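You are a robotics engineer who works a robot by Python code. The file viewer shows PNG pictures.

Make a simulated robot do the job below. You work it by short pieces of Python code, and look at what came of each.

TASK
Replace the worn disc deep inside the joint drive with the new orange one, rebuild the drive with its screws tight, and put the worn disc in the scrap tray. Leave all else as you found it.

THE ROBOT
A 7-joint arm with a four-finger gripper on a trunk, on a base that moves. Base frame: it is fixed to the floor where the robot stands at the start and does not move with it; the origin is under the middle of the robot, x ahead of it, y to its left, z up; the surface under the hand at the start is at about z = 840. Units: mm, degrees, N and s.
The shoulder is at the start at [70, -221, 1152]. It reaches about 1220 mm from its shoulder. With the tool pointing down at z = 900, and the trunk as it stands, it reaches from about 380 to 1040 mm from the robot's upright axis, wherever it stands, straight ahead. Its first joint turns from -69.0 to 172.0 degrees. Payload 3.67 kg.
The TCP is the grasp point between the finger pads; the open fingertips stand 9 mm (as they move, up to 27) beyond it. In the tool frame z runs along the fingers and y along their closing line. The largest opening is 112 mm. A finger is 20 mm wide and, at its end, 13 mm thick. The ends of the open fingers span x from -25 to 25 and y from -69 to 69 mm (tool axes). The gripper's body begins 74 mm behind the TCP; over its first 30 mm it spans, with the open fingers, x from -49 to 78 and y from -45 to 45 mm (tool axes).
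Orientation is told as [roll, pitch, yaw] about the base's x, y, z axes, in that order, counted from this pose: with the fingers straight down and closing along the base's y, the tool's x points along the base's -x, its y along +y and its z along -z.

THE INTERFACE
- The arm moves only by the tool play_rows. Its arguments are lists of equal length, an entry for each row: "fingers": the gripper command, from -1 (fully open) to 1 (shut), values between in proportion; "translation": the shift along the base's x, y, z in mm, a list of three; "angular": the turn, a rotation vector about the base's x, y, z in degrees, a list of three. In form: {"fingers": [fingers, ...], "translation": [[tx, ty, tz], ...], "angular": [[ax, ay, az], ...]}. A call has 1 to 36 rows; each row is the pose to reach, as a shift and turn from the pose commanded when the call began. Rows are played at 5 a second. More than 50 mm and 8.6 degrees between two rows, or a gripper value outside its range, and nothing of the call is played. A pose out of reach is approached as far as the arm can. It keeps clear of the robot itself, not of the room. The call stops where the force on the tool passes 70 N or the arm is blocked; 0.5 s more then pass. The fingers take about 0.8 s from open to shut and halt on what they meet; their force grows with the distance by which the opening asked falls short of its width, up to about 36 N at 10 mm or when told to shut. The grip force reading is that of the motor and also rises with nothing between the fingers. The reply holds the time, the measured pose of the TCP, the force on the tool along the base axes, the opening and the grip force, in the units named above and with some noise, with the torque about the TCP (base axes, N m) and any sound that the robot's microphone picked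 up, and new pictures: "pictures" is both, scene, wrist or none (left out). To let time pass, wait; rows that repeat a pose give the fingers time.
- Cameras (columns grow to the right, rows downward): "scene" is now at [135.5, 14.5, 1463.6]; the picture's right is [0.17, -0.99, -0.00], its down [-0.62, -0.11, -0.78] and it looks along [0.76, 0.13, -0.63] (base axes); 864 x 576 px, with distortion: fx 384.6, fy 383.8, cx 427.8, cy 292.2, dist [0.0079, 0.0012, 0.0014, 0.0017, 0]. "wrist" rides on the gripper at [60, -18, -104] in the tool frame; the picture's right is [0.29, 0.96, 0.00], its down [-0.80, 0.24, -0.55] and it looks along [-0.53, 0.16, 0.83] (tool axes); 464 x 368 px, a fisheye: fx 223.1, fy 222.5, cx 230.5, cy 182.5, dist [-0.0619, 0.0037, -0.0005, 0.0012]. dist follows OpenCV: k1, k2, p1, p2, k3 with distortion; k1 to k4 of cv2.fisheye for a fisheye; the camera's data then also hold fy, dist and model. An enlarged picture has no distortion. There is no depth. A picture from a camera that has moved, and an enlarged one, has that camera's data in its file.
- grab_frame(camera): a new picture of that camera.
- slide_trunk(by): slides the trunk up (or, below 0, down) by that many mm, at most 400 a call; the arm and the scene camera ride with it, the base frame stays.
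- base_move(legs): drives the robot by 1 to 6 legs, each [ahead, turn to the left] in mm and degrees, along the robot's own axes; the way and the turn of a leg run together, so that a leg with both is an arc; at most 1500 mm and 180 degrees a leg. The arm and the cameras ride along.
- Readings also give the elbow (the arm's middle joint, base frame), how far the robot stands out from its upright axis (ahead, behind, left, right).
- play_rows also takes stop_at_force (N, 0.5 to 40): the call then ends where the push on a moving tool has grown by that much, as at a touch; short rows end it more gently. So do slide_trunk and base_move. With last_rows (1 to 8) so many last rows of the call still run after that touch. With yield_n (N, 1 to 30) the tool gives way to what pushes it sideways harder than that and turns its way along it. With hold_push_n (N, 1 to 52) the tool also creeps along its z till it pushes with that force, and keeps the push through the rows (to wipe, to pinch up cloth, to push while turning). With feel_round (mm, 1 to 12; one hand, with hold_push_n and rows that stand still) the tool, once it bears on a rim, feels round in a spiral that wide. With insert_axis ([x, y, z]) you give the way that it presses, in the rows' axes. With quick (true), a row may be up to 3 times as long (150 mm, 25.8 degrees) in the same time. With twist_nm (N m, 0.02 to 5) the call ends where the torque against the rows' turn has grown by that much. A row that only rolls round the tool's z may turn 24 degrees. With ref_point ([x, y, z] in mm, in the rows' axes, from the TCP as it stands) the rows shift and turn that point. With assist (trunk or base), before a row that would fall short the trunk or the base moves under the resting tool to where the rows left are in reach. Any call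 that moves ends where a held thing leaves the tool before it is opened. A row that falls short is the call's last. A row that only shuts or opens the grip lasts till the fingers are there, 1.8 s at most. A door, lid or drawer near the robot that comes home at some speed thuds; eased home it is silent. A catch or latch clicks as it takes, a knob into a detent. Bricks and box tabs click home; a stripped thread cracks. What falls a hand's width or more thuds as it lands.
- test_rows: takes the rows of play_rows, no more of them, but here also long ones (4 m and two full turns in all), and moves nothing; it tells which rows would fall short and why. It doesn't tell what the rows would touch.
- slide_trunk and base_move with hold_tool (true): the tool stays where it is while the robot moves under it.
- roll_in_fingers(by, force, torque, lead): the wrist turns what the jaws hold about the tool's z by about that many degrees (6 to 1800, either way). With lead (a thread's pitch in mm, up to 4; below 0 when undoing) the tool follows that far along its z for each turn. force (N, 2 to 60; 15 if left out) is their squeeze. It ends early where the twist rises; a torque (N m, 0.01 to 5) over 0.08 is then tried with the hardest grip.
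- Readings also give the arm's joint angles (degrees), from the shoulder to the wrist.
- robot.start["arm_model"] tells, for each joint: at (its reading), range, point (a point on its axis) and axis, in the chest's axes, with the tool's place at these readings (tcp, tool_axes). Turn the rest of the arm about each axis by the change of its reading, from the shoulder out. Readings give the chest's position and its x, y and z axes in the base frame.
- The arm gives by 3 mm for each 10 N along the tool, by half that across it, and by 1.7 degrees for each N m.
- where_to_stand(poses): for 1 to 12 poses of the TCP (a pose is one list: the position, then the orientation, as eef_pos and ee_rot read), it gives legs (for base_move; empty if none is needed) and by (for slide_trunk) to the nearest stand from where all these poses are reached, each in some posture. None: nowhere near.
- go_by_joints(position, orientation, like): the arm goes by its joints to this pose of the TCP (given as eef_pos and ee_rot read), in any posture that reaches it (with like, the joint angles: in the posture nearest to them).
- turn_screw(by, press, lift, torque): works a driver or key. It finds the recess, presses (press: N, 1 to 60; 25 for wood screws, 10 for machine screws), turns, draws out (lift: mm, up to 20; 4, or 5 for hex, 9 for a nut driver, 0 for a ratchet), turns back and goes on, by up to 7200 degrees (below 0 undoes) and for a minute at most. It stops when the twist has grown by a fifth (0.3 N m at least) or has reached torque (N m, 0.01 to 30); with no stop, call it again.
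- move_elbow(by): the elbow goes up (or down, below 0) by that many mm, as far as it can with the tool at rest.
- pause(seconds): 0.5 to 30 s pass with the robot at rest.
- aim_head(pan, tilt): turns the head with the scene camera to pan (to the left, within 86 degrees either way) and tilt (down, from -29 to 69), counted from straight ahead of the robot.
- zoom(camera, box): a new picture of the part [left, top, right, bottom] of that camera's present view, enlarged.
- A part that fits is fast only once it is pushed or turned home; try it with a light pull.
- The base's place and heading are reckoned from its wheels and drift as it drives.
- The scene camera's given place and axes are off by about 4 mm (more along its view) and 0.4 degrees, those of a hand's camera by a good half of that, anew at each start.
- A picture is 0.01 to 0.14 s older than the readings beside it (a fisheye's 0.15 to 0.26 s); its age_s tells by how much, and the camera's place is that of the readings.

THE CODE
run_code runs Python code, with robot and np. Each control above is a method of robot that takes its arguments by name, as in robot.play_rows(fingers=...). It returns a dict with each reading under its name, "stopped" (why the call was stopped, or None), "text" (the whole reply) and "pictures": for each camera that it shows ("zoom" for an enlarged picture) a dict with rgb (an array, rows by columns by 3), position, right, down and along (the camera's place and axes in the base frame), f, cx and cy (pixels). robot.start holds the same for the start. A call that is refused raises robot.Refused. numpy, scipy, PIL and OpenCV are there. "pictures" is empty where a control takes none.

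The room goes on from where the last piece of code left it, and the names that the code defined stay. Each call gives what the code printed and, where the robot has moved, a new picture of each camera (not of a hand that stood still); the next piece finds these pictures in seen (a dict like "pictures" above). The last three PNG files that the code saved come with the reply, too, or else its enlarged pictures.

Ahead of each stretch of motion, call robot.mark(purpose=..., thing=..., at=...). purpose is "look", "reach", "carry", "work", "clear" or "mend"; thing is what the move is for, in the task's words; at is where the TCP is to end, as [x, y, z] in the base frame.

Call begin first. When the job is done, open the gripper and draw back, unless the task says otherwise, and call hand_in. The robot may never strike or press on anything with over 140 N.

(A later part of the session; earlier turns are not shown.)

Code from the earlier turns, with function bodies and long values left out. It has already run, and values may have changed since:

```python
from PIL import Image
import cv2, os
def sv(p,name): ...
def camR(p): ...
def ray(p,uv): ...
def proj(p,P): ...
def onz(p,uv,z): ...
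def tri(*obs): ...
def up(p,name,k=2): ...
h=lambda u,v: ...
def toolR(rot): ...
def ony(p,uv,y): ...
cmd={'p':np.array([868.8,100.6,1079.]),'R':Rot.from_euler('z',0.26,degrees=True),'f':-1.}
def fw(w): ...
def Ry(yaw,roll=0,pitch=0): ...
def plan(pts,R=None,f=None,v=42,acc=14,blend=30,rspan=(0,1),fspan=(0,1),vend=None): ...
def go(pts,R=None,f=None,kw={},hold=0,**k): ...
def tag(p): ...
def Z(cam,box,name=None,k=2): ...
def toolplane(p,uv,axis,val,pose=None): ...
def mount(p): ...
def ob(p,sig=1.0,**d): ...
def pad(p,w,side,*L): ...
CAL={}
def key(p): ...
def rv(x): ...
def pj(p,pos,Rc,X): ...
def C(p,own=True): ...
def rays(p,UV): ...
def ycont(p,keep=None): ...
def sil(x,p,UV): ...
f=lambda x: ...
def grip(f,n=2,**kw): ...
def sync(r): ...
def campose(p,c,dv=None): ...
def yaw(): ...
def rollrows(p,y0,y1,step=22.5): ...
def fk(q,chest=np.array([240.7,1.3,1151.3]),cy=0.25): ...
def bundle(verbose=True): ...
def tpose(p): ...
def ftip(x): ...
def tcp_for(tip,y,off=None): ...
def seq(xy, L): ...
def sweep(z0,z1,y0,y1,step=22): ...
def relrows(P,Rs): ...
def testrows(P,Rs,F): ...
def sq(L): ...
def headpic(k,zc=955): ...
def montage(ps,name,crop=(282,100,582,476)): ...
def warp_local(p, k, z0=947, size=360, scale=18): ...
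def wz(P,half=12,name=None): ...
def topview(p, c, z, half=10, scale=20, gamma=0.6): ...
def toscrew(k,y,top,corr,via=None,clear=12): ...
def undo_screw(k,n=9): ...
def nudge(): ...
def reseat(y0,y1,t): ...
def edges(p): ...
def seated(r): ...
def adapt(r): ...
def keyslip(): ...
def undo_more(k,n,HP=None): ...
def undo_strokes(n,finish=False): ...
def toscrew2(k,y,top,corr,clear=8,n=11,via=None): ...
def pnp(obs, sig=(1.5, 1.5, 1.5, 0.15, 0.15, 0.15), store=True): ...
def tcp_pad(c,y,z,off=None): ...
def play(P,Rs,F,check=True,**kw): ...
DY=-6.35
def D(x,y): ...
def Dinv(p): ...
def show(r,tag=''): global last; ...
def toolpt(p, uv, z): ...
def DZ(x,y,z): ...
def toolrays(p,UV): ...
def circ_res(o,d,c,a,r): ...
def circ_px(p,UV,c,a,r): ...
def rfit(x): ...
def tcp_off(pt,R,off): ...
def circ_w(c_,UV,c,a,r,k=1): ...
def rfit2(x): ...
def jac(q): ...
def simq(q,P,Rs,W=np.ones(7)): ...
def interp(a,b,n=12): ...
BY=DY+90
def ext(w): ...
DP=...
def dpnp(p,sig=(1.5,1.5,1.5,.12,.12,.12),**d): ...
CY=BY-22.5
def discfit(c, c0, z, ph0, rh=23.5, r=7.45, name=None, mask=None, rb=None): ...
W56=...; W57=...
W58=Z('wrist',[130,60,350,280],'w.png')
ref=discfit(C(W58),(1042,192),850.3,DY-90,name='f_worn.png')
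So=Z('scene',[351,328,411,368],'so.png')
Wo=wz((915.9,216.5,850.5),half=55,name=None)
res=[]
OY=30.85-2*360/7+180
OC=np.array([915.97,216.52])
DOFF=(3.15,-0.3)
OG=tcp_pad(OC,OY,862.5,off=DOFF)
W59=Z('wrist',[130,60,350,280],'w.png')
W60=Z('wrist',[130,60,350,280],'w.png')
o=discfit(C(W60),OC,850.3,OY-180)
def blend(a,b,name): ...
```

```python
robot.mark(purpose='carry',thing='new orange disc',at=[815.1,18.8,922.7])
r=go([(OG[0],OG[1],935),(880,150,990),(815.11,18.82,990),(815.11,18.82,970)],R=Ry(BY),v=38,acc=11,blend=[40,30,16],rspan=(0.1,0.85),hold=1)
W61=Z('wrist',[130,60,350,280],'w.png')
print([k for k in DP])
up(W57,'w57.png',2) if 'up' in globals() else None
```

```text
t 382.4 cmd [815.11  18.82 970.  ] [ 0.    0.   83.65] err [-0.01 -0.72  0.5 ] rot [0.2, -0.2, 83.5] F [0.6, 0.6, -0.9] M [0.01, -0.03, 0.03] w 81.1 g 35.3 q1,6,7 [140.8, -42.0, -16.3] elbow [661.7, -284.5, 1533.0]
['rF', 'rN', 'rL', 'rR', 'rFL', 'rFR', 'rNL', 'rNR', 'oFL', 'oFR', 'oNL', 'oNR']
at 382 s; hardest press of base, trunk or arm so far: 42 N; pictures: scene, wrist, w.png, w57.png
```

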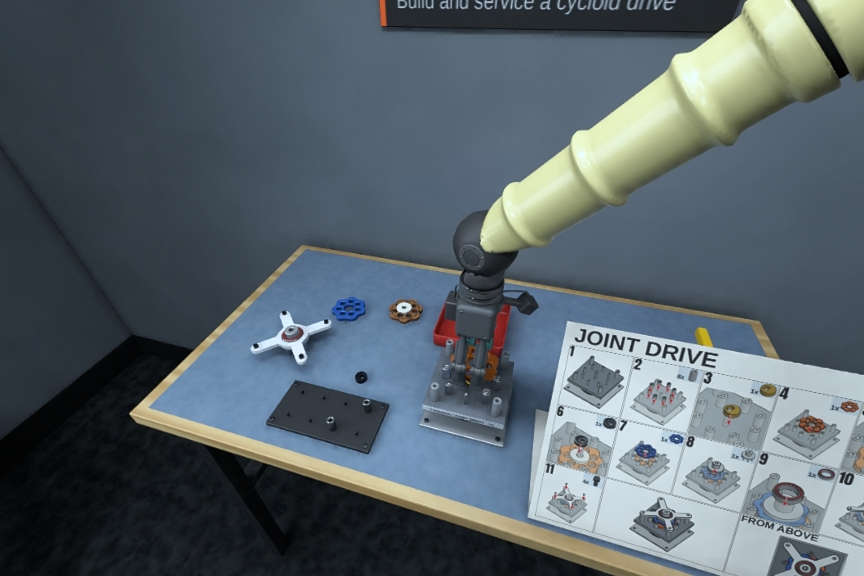

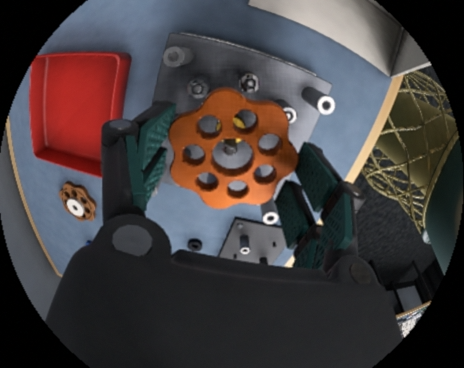

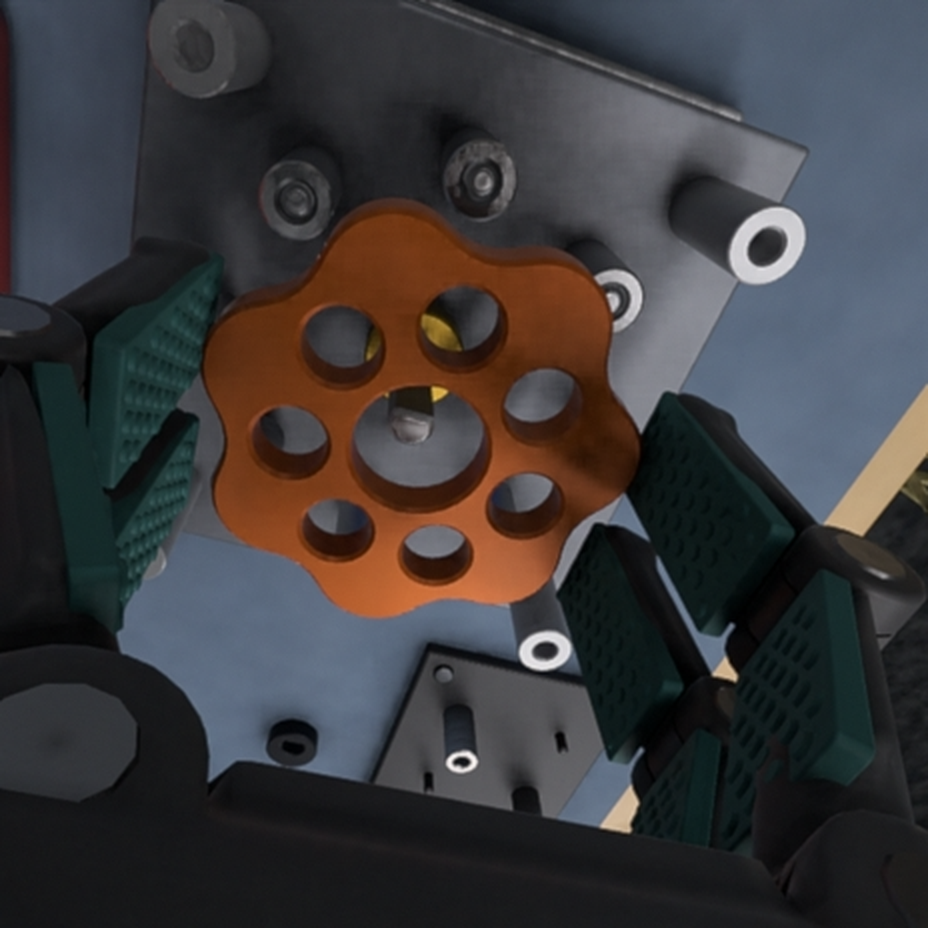

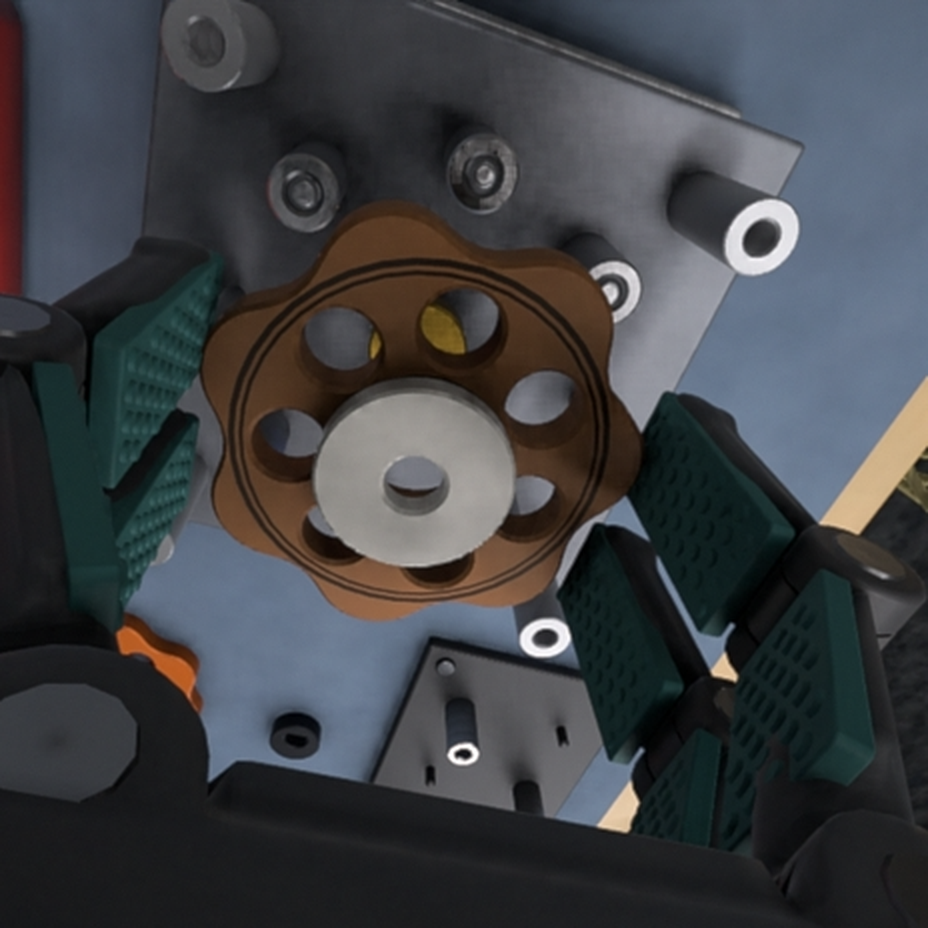

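```python
a=dpnp(W57,oFR=(203,44),oNR=(762,237),oNL=(545,638),rFR=(304,190),rR=(483,173));print('57',a)
b=dpnp(W61,oFR=(193,47),oNR=(767,246),oNL=(544,651),rFR=(296,199),rR=(480,180));print('61',b)
up(W56,'w56.png',2)
print(W56['cmd'][0],W57['cmd'][0])
```

```text
pnp [-0.25  0.21 -1.02  0.   -0.06 -0.05] rms px 0.75783556612751
57 [-0.25  0.21 -1.02  0.   -0.06 -0.05]
pnp [-0.93 -0.53  1.16 -0.01 -0.04 -0.02] rms px 0.5292682747534893
61 [-0.93 -0.53  1.16 -0.01 -0.04 -0.02]
[815.11  18.82 922.72] [815.11  18.82 976.72]
at 382 s; hardest press of base, trunk or arm so far: 42 N; pictures: w56.png
```

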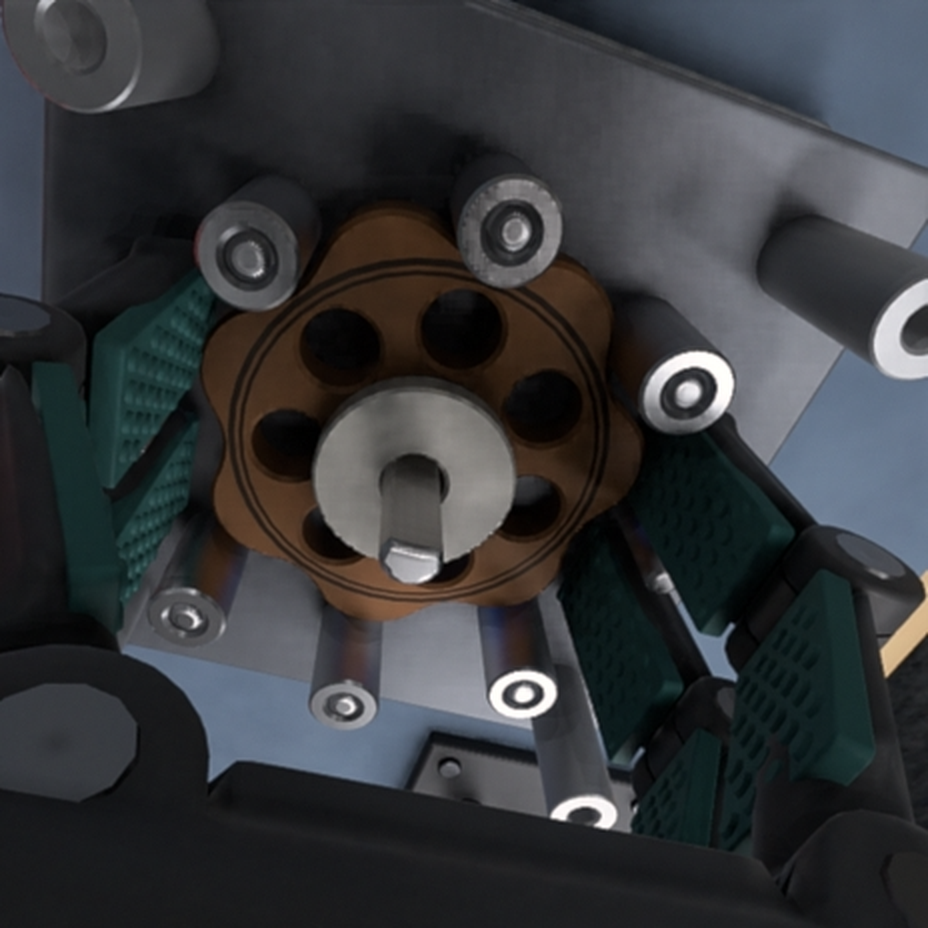

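```python
c=dpnp(W56,oFR=(74,37),rFR=(249,255),rR=(513,231),rNR=(687,392),rNL=(523,693),rL=(343,705),rFL=(186,617));WT=W56['cmd'][0]+c[:3];print('true grip pose of worn',WT)
tgt=WT[:2]-b[:2]
r=go([(tgt[0],tgt[1],953)],v=8,acc=5,hold=1)
W62=Z('wrist',[130,60,350,280],'w.png')
```

```text
pnp [-0.86  0.02 -0.09 -0.09 -0.09 -0.01] rms px 0.6300880551927707
true grip pose of worn [814.25  18.84 922.63]
t 383.6 cmd [815.18  19.37 953.  ] [ 0.    0.   83.65] err [ 0.42  0.13 -0.1 ] rot [0.2, -0.2, 83.6] F [0.8, -0.7, -1.9] M [0.01, 0.01, -0.03] w 81.1 g 35.9 q1,6,7 [139.7, -40.2, -15.7] elbow [670.0, -274.6, 1526.2]
at 384 s; hardest press of base, trunk or arm so far: 42 N; pictures: scene, wrist, w.png
```

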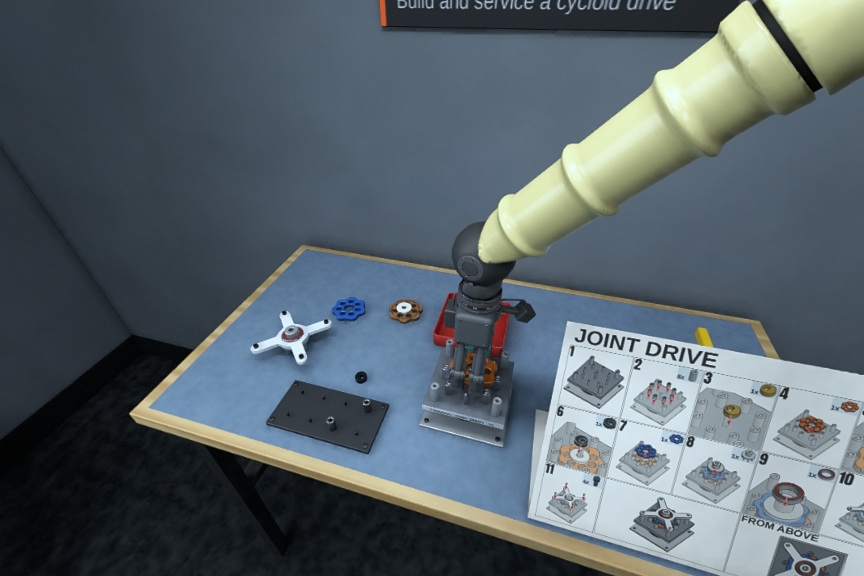

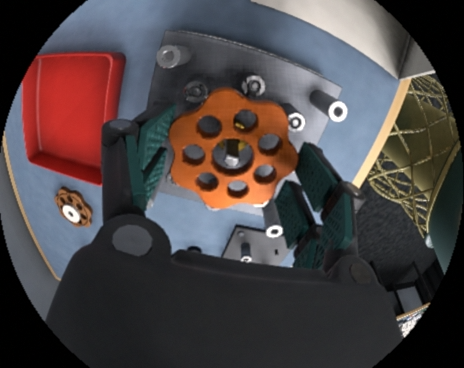

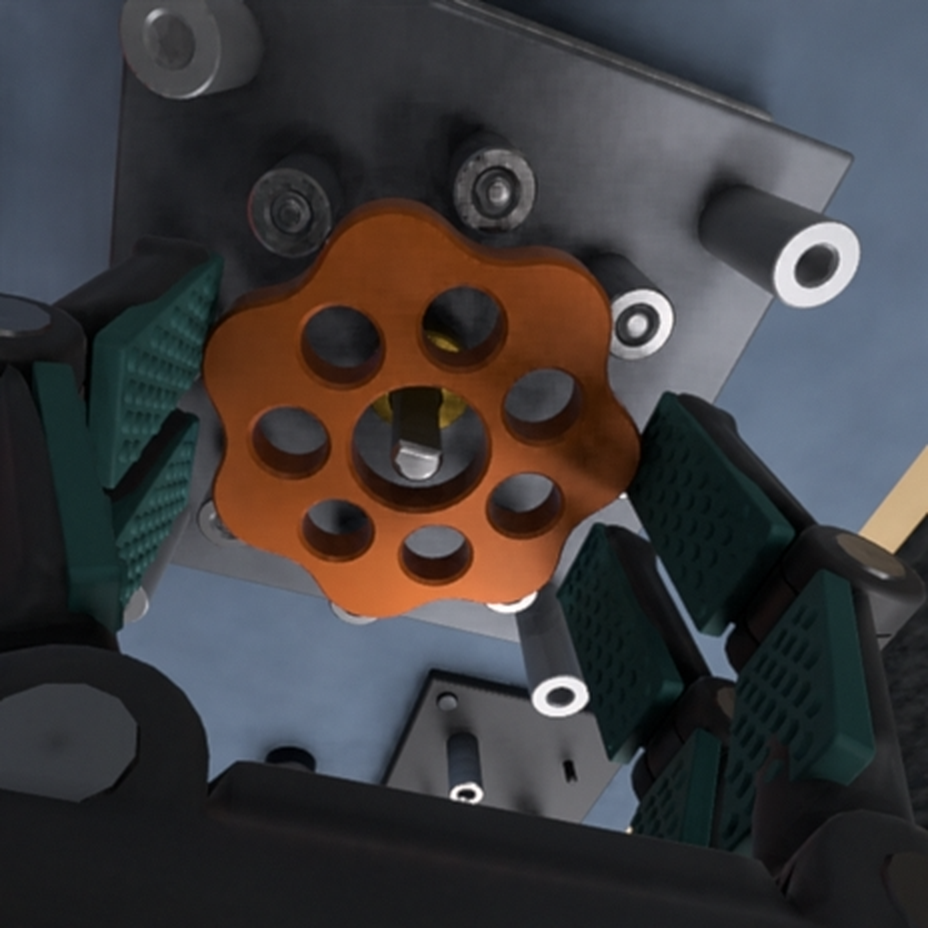

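```python
b=dpnp(W62,oFR=(171,44),oNR=(816,264),oNL=(560,696),rFR=(290,211),rR=(495,190),rNR=(637,324));print(cmd['p']+b[:3],WT)
def inhand(p,z,dv,ph):
    c=C(p);o=discfit(c,p['cmd'][0][:2]+[0,-3],p['cmd'][0][2]+z,ph);return o
print(inhand(W62,-12.4,b,DY-90)); print(inhand(W56,-12.4,c,DY-90)); print(D(0,-3))
```

```text
pnp [ 0.12 -0.38  2.    0.02 -0.08 -0.12] rms px 0.7669934847432386
[815.3   18.99 955.  ] [814.25  18.84 922.63]
(array([814.85,  17.38]), np.float64(-96.73826186791217), np.float64(23.76624603864188), np.float64(7.495387393211445), np.float64(-10.416867055058734))
(array([814.14,  15.94]), np.float64(-96.41693338809583), np.float64(23.45805067920134), np.float64(6.660910883272426), np.float64(-9.659860476398077))
[814.49  16.22]
at 384 s; hardest press of base, trunk or arm so far: 42 N; pictures: none, as the robot has not moved
```

```python
W63=Z('wrist',[130,60,350,280],'w.png')
print(np.abs(W63['rgb'].astype(int)-W62['rgb']).mean(), W62.get('age_s'),W63.get('age_s'))
print(DP)
```

```text
1.487561310939358 0.199 0.199
{'rF': array([860.54,  14.11, 927.3 ]), 'rN': array([769.1 ,  24.29, 927.3 ]), 'rL': array([819.91,  64.92, 927.3 ]), 'rR': array([809.73, -26.52, 927.3 ]), 'rFL': array([850.74,  47.93, 927.3 ]), 'rFR': array([843.55, -16.72, 927.3 ]), 'rNL': array([786.09,  55.12, 927.3 ]), 'rNR': array([778.9 ,  -9.53, 927.3 ]), 'oFL': array([872.25,  65.13, 937.6 ]), 'oFR': array([860.75, -38.23, 937.6 ]), 'oNL': array([768.89,  76.63, 937.6 ]), 'oNR': array([757.39, -26.73, 937.6 ])}
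at 384 s; hardest press of base, trunk or arm so far: 42 N; pictures: w.png
```

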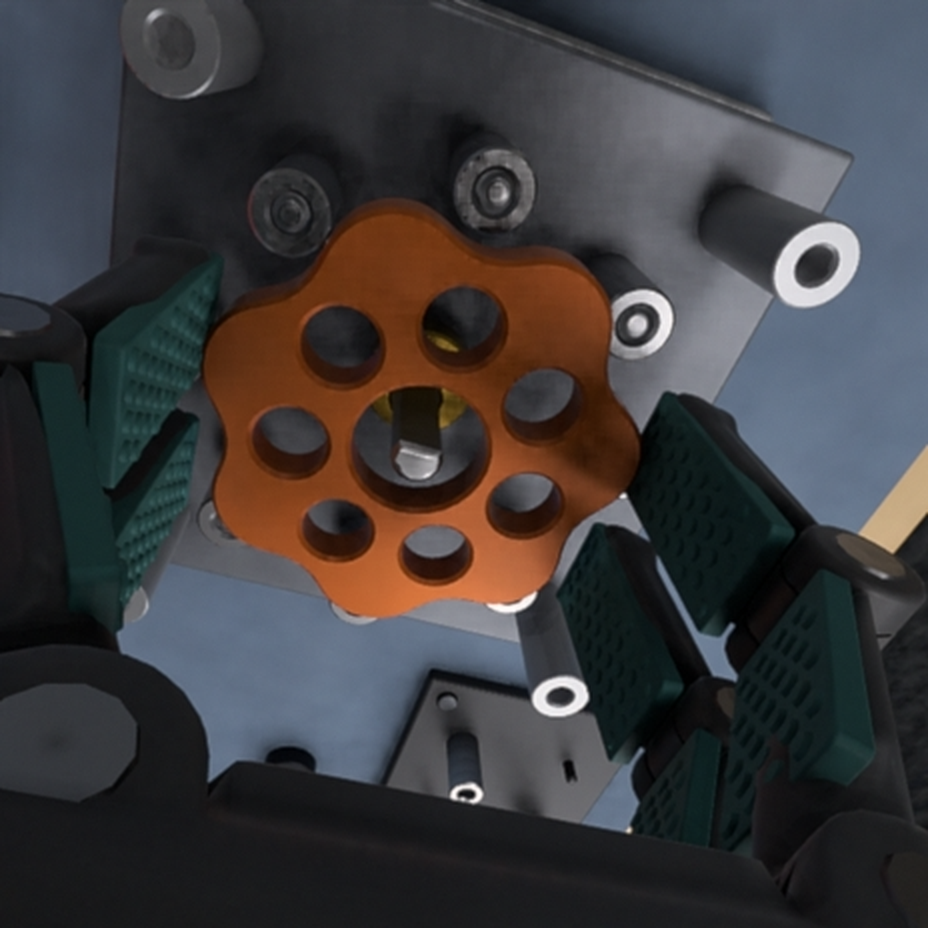

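```python
r=robot.pause(seconds=0.5);show(r)
W63=Z('wrist',[130,60,350,280],'w.png')
print(np.abs(W63['rgb'].astype(int)-W62['rgb']).mean())
from scipy.ndimage import map_coordinates
from scipy.optimize import minimize
def ringfit(p,name,rad,uv0=None,dv=None,arc=None):
    # refine the picture place of a ring (roller or post top) by edge strength; returns uv in 928 scale
    Xw=np.array(DP[name] if isinstance(name,str) else name,float)
    th=np.linspace(0,2*np.pi,72,endpoint=False)
    pos,Rc=campose(p,CAL,dv)
    im=(p['rgb']/255.)**0.6
    g=cv2.GaussianBlur(im.astype(np.float32),(0,0),0.8);gx=cv2.Sobel(g,cv2.CV_32F,1,0);gy=cv2.Sobel(g,cv2.CV_32F,0,1)
    c0=pj(p,pos,Rc,Xw);U=[];N=[]
    for r_ in rad:
        u=np.array([pj(p,pos,Rc,Xw+[r_*np.cos(t),r_*np.sin(t),0]) for t in th]);tn=np.roll(u,-1,0)-np.roll(u,1,0);n=np.c_[tn[:,1],-tn[:,0]];n/=np.linalg.norm(n,axis=1)[:,None]
        U.append(u);N.append(n)
    U=np.vstack(U);N=np.vstack(N)
    def sc(d):
        rc=[U[:,1]+d[1],U[:,0]+d[0]]
        e=sum(np.abs(map_coordinates(gx[...,k],rc,order=1)*N[:,0]+map_coordinates(gy[...,k],rc,order=1)*N[:,1]) for k in range(3))
        return -np.sqrt(e+.003).mean()
    G=[(sc((a,b)),a,b) for a in np.arange(-6,6.1,1) for b in np.arange(-6,6.1,1)];s,a,b=min(G)
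    s=minimize(sc,[a,b],method='Nelder-Mead',options=dict(initial_simplex=np.array([[a,b],[a+.5,b],[a,b+.5]]),xatol=.02,fatol=1e-5))
    uv=c0+s.x
    return tuple((uv+0.25)*2),s.fun
for n_ in ('oFR','oNR','oNL'):
    print(n_,[(r_,np.round(ringfit(W63,n_,[r_])[0],1),round(ringfit(W63,n_,[r_])[1],3)) for r_ in (7,7.5,8,8.5)])
for n_ in ('rFR','rR','rNR'):
    print(n_,[(r_,np.round(ringfit(W63,n_,[r_])[0],1),round(ringfit(W63,n_,[r_])[1],3)) for r_ in (6.5,7,7.5)])
```

```text
t 384.1 cmd [815.18  19.37 953.  ] [ 0.    0.   83.65] err [0.32 0.23 0.2 ] rot [0.2, -0.2, 83.5] F [-0.3, 0.1, -1.8] M [-0.01, 0.0, -0.02] w 81.1 g 35.6 q1,6,7 [139.7, -40.2, -15.7] elbow [670.0, -274.6, 1526.2]
   | mean force: [-0.14, 0.2, -0.96]
2.3221208630598493
oFR [(7, array([169.4,  38.9]), np.float64(-0.697)), (7.5, array([167.1,  34.7]), np.float64(-0.571)), (8, array([166.4,  30.3]), np.float64(-0.492)), (8.5, array([171.5,  26.7]), np.float64(-0.454))]
oNR [(7, array([820.1, 266.8]), np.float64(-1.417)), (7.5, array([824.7, 260.8]), np.float64(-0.889)), (8, array([827.7, 258.1]), np.float64(-0.739)), (8.5, array([832.2, 257.1]), np.float64(-0.652))]
oNL [(7, array([561.5, 699.5]), np.float64(-1.941)), (7.5, array([561.5, 699.1]), np.float64(-1.526)), (8, array([567.8, 699.1]), np.float64(-1.149)), (8.5, array([569.5, 697.3]), np.float64(-0.999))]
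rFR [(6.5, array([285.4, 213. ]), np.float64(-0.749)), (7, array([289.1, 214.3]), np.float64(-0.987)), (7.5, array([291.3, 215.4]), np.float64(-0.778))]
rR [(6.5, array([495.5, 191.8]), np.float64(-1.146)), (7, array([494.8, 192.1]), np.float64(-1.009)), (7.5, array([491.2, 198.4]), np.float64(-0.861))]
rNR [(6.5, array([639.7, 325.9]), np.float64(-1.461)), (7, array([635.8, 328. ]), np.float64(-1.108)), (7.5, array([633.5, 330.5]), np.float64(-0.891))]
at 384 s; hardest press of base, trunk or arm so far: 42 N; pictures: scene, wrist, w.png
```

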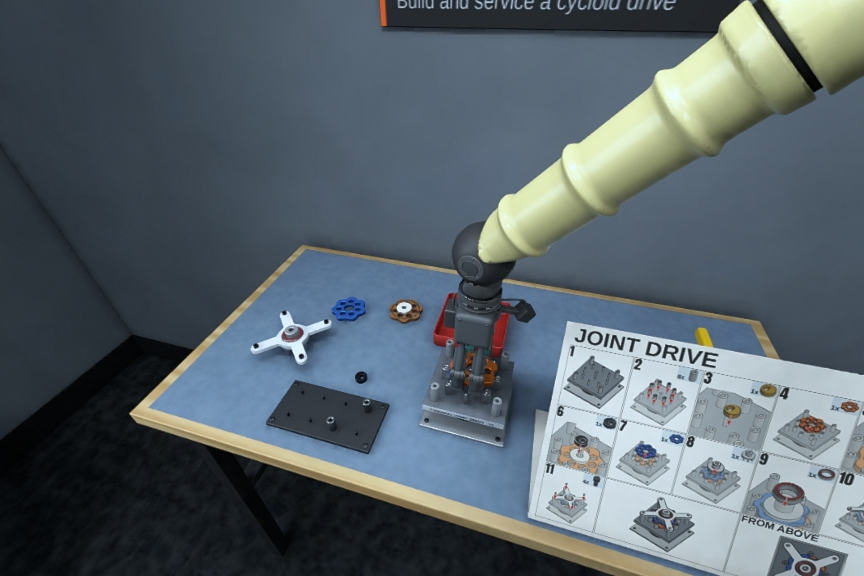

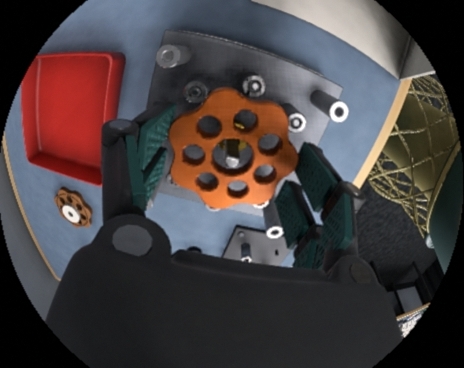

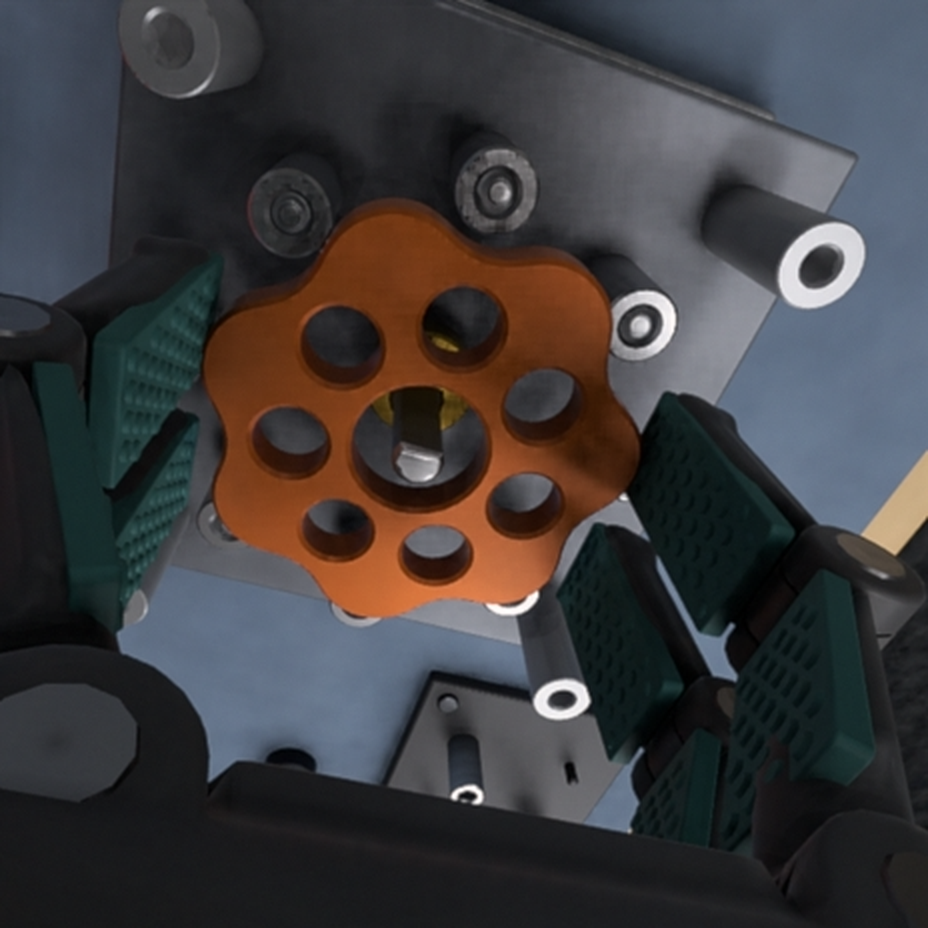

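```python
def autopnp(p,names,sig=(1.5,1.5,1.5,.12,.12,.12),verbose=False):
    dv=None
    for it in range(2):
        d={}
        for n_ in names:
            uv,s=ringfit(p,n_,[7.0] if n_[0]=='o' else [6.7,3.3],dv=dv);d[n_]=uv
        if verbose: print({k:np.round(v,1).tolist() for k,v in d.items()})
        dv=pnp([(p,DP[k],uv) for k,uv in d.items()],sig=sig)
    return dv
b=autopnp(W63,['oFR','oNR','oNL','rFR','rR','rNR'],verbose=True);print(cmd['p']+b[:3])
c=autopnp(W56,['oFR','rFR','rR','rNR','rNL','rL','rFL'],verbose=True);print(W56['cmd'][0]+c[:3])
c=autopnp(W57,['oFR','oNR','oNL','rFR','rR'],verbose=True);print(W57['cmd'][0]+c[:3])
print(inhand(W63,-12.0,b,DY-90)); print(inhand(W56,-12.4,c,DY-90)); print(D(0,-3))
```

```text
{'oFR': [169.4, 38.9], 'oNR': [820.1, 266.8], 'oNL': [561.5, 699.5], 'rFR': [288.2, 211.9], 'rR': [493.0, 190.7], 'rNR': [645.6, 324.6]}
pnp [ 0.13 -0.09  0.4   0.03 -0.09 -0.04] rms px 1.3378891094548813
{'oFR': [169.5, 39.2], 'oNR': [820.1, 266.8], 'oNL': [561.5, 699.5], 'rFR': [288.5, 211.3], 'rR': [493.0, 190.7], 'rNR': [645.2, 324.3]}
pnp [ 0.13 -0.09  0.47  0.03 -0.1  -0.05] rms px 1.3220222584742294
[815.31  19.28 953.47]
{'oFR': [72.7, 35.4], 'rFR': [245.7, 256.6], 'rR': [505.8, 232.6], 'rNR': [683.0, 392.9], 'rNL': [524.9, 695.9], 'rL': [340.0, 706.1], 'rFL': [183.9, 617.8]}
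pnp [-1.26 -0.18 -0.14 -0.33 -0.18 -0.01] rms px 1.0907352166009165
{'oFR': [72.6, 35.3], 'rFR': [245.7, 256.6], 'rR': [505.7, 232.7], 'rNR': [683.1, 393.0], 'rNL': [525.0, 695.9], 'rL': [340.0, 706.2], 'rFL': [181.1, 617.0]}
pnp [-1.32 -0.19 -0.18 -0.33 -0.18  0.04] rms px 1.1808099036148352
[813.79  18.63 922.55]
{'oFR': [204.0, 42.4], 'oNR': [760.7, 238.0], 'oNL': [544.9, 638.1], 'rFR': [300.5, 196.5], 'rR': [479.7, 172.8]}
pnp [-0.43  0.03 -1.11 -0.06 -0.01 -0.08] rms px 0.796986920062643
{'oFR': [204.2, 42.0], 'oNR': [760.8, 237.9], 'oNL': [544.9, 638.1], 'rFR': [300.4, 196.5], 'rR': [479.8, 172.6]}
pnp [-0.43  0.06 -1.13 -0.06 -0.01 -0.07] rms px 0.8201988225414049
[814.69  18.87 975.59]
(array([815.19,  16.43]), np.float64(-96.64465843572219), np.float64(23.53025736667665), np.float64(7.6058755933842885), np.float64(-10.570796540948196))
(array([813.31,  16.39]), np.float64(-96.31204119558501), np.float64(23.382709766443995), np.float64(7.365243366217882), np.float64(-7.743488853653528))
[814.49  16.22]
at 384 s; hardest press of base, trunk or arm so far: 42 N; pictures: none, as the robot has not moved
```

```python
tgt=cmd['p'][:2]+[-0.85,-0.25]
r=go([(tgt[0],tgt[1],951.5),(tgt[0],tgt[1],921.5)],v=3.5,acc=2,blend=1,kw=dict(stop_at_force=5))
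r=robot.pause(seconds=0.5);show(r)
W64=Z('wrist',[130,60,350,280],'w.png')
blend(W56,W64,'b.png')
```

```text
t 386.4 cmd [814.33  19.12 921.5 ] [ 0.    0.   83.65] err [-0.03  0.28  2.3 ] rot [0.2, -0.1, 83.5] F [0.5, 1.4, 2.0] M [-0.1, 0.07, 0.01] w 81.1 g 36.4 q1,6,7 [137.9, -36.8, -14.4] elbow [682.9, -258.7, 1512.8]
t 386.9 cmd [814.33  19.12 921.5 ] [ 0.    0.   83.65] err [-0.13 -0.02  2.3 ] rot [0.2, -0.1, 83.5] F [0.3, 0.2, 1.8] M [0.06, 0.1, 0.0] w 81.1 g 35.5 q1,6,7 [137.9, -36.8, -14.4] elbow [682.9, -258.7, 1512.8]
   | mean force: [0.05, 0.57, 2.61]
at 387 s; hardest press of base, trunk or arm so far: 42 N; pictures: scene, wrist, w.png, b.png
```

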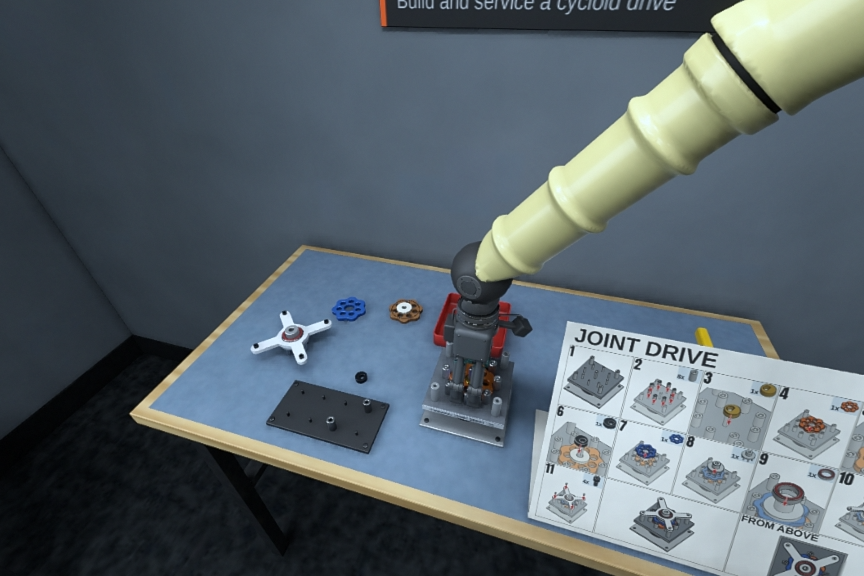

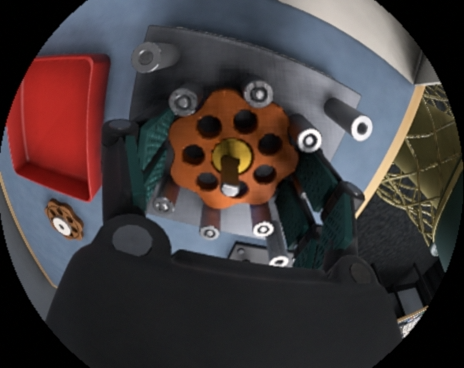

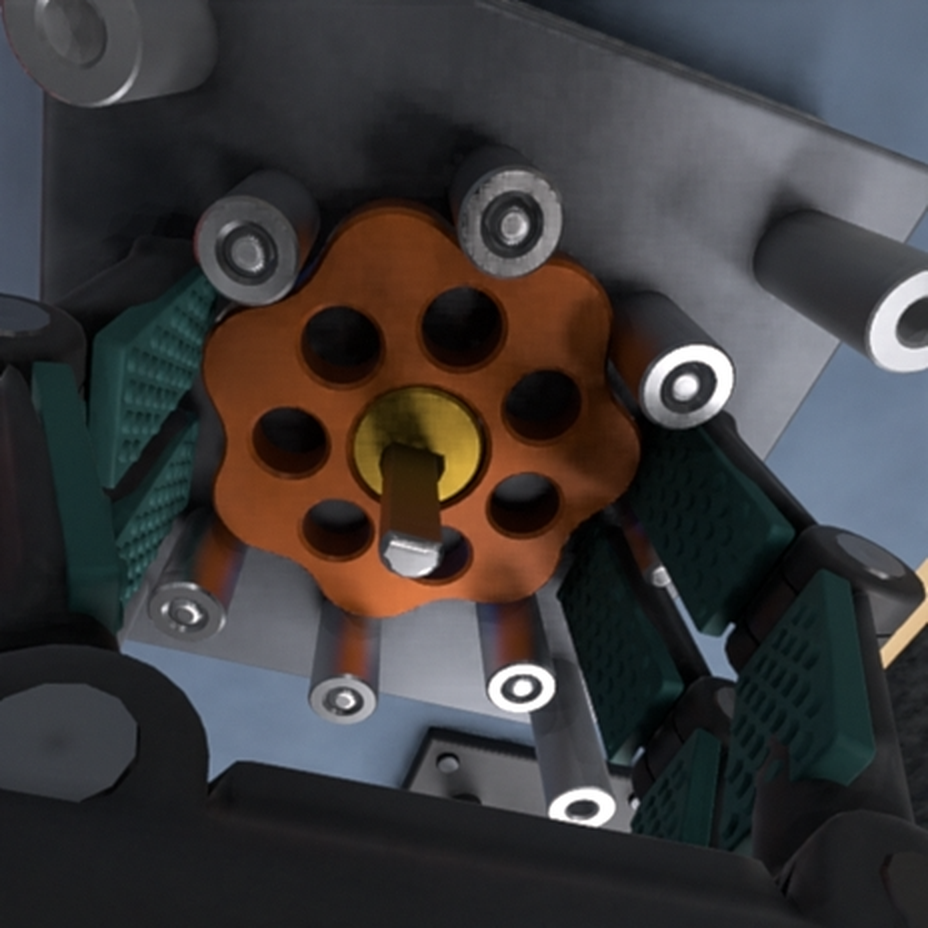

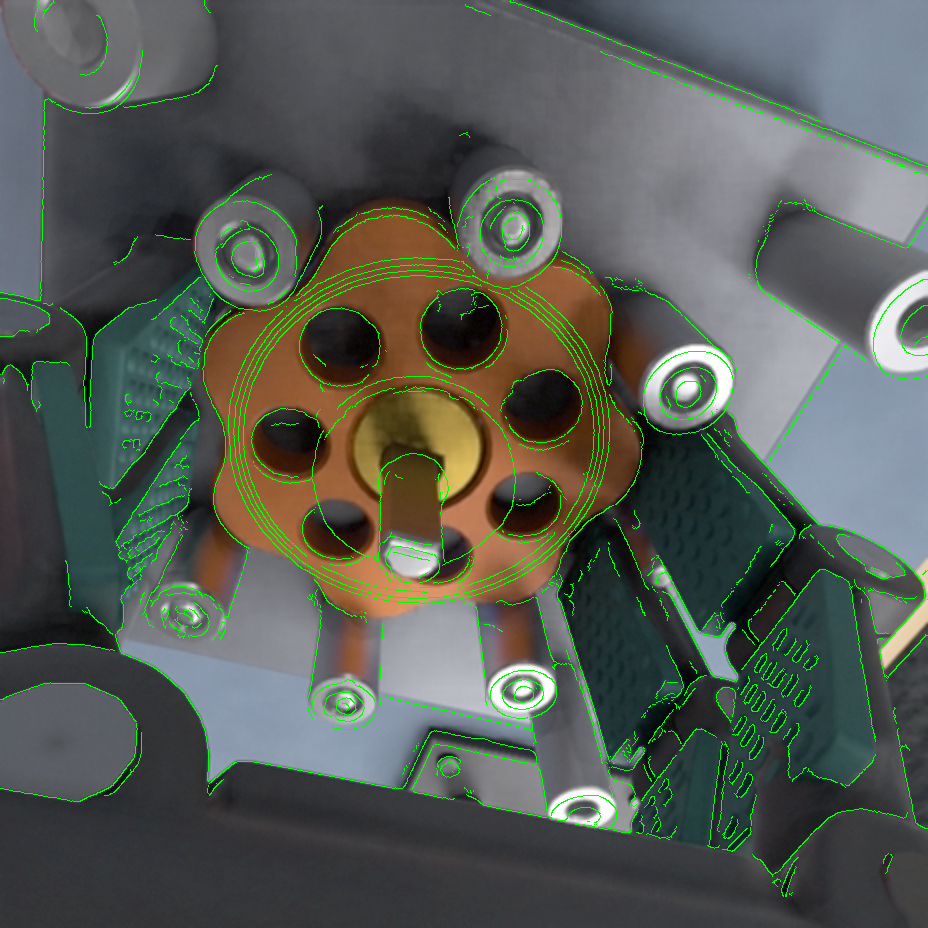

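```python
def circfit(c,c0,z,r0,half=None,name=None,sc=12):
    half=half or r0+6
    im=topview(c,c0,z,half=half,scale=sc,gamma=0.6).astype(np.float32);n=im.shape[0]
    g=cv2.GaussianBlur(im,(0,0),2);gx=cv2.Sobel(g,cv2.CV_32F,1,0);gy=cv2.Sobel(g,cv2.CV_32F,0,1)
    th=np.linspace(0,2*np.pi,120,endpoint=False);nx,ny=np.cos(th),np.sin(th)
    def sco(x):
        px=x[0]+x[2]*nx;py=x[1]+x[2]*ny;rc=[(n-1)/2-px*sc,(n-1)/2-py*sc]
        e=sum(np.abs(map_coordinates(gy[...,k],rc,order=1)*nx+map_coordinates(gx[...,k],rc,order=1)*ny) for k in range(3))
        return -np.sqrt(e+1).mean()
    s,a,b=min((sco((a,b,r0)),a,b) for a in np.arange(-3,3.1,.3) for b in np.arange(-3,3.1,.3))
    x0=np.array([a,b,r0]);x=minimize(sco,x0,method='Nelder-Mead',options=dict(initial_simplex=np.vstack([x0,x0+np.eye(3)*.2]),xatol=.01)).x
    if name:
        o=im.astype(np.uint8).copy()
        for t in th: cv2.circle(o,(int(round((n-1)/2-(x[1]+x[2]*np.sin(t))*sc)),int(round((n-1)/2-(x[0]+x[2]*np.cos(t))*sc))),1,(0,255,0),-1)
        Image.fromarray(o).save(name)
    return np.array(c0[:2])+x[:2],x[2]
wc,wr=circfit(C(W58),(1042,195),855.2,17.8,name='f.png');print(wc,wr)
robot.mark(purpose='clear',thing='new orange disc',at=[814.3,19.1,975])
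p0=cmd['p'].copy()
r=play([p0+[0,0,.6],p0+[0,0,1.0]],[cmd['R']]*2,[fw(86)]*2)
WG2=tcp_pad(wc,CY,878.3)
r=go([(p0[0],p0[1],968)],v=18,acc=8)
W65=Z('wrist',[130,60,350,280],'w.png')
```

```text
[1042.02  195.81] 18.213576874815804
t 387.7 cmd [814.33  19.12 922.5 ] [ 0.    0.   83.65] err [-0.73  0.68 -0.4 ] rot [0.3, -0.2, 83.5] F [-0.7, 0.2, -0.1] M [0.02, 0.01, -0.02] w 85.9 g 0.2 q1,6,7 [137.9, -36.7, -14.4] elbow [682.9, -258.7, 1512.8]
t 389.2 cmd [814.33  19.12 968.  ] [ 0.    0.   83.65] err [-0.23  0.68  1.6 ] rot [0.2, -0.2, 83.5] F [0.0, -0.5, -0.3] M [-0.03, -0.04, 0.01] w 85.9 g 0.1 q1,6,7 [140.8, -41.8, -16.2] elbow [659.8, -282.1, 1532.8]
at 389 s; hardest press of base, trunk or arm so far: 42 N; pictures: scene, wrist, f.png, w.png
```

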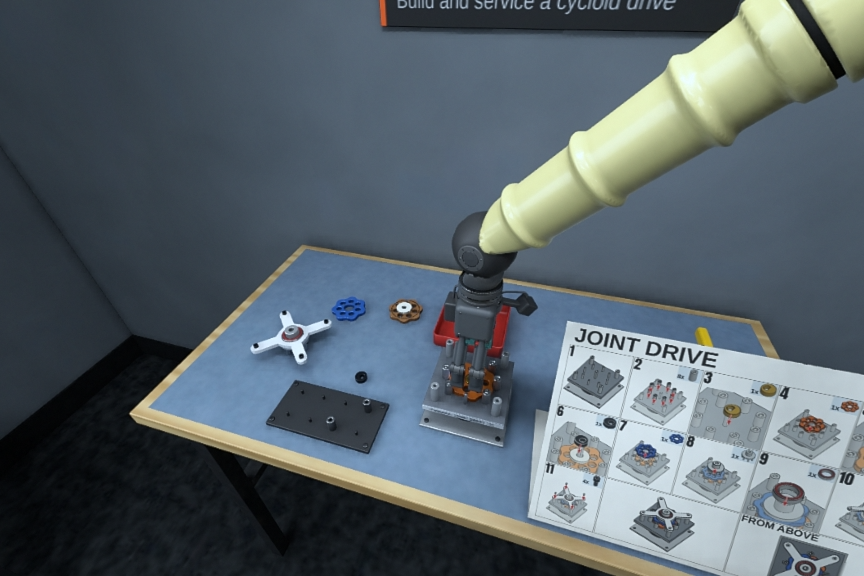

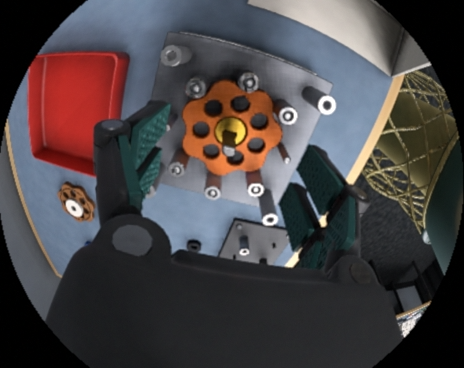

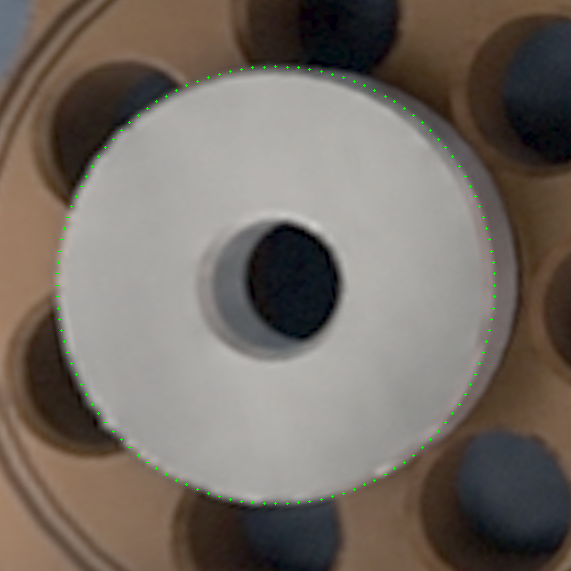

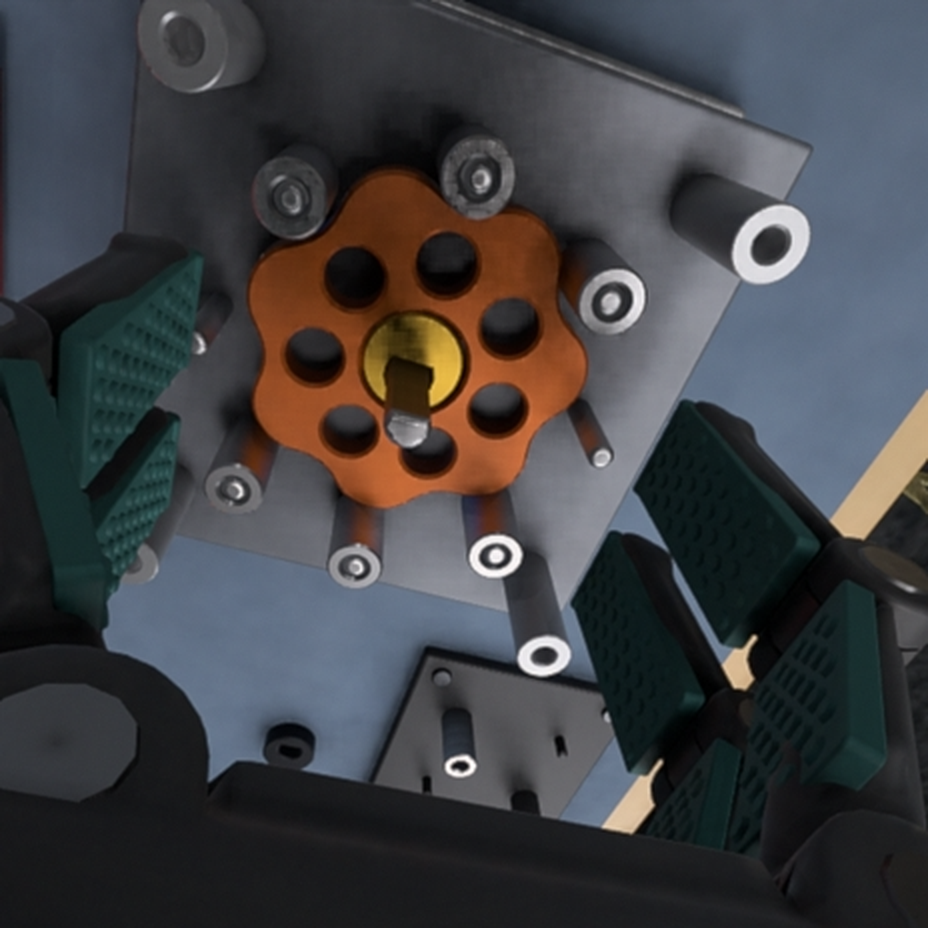

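```python
robot.mark(purpose='reach',thing='washer',at=WG2.tolist())
r=go([(835,36,988),(WG2[0],WG2[1],945),(WG2[0],WG2[1],890)],R=Ry(CY),f=fw(45),v=42,acc=12,blend=[15,40],rspan=(0.05,0.85),fspan=(0.2,0.8),hold=2)
W66=Z('wrist',[170,100,310,240],'w.png')
wc2,wr=circfit(C(W66),wc,855.2,17.8,name='f.png');print(wc2,wr)
```

```text
t 392.2 cmd [1041.91  195.41  890.  ] [ 0.    0.   61.15] err [-0.11 -0.51  0.7 ] rot [0.1, 0.1, 61.4] F [-0.9, 0.0, -1.0] M [0.0, -0.02, -0.05] w 44.6 g 0.1 q1,6,7 [118.4, -54.7, -9.8] elbow [771.4, -113.1, 1369.2]
   | mean force: [0.28, 0.07, -0.26]
[1042.29  195.3 ] 18.159245954064342
at 392 s; hardest press of base, trunk or arm so far: 42 N; pictures: scene, wrist, w.png, f.png
```

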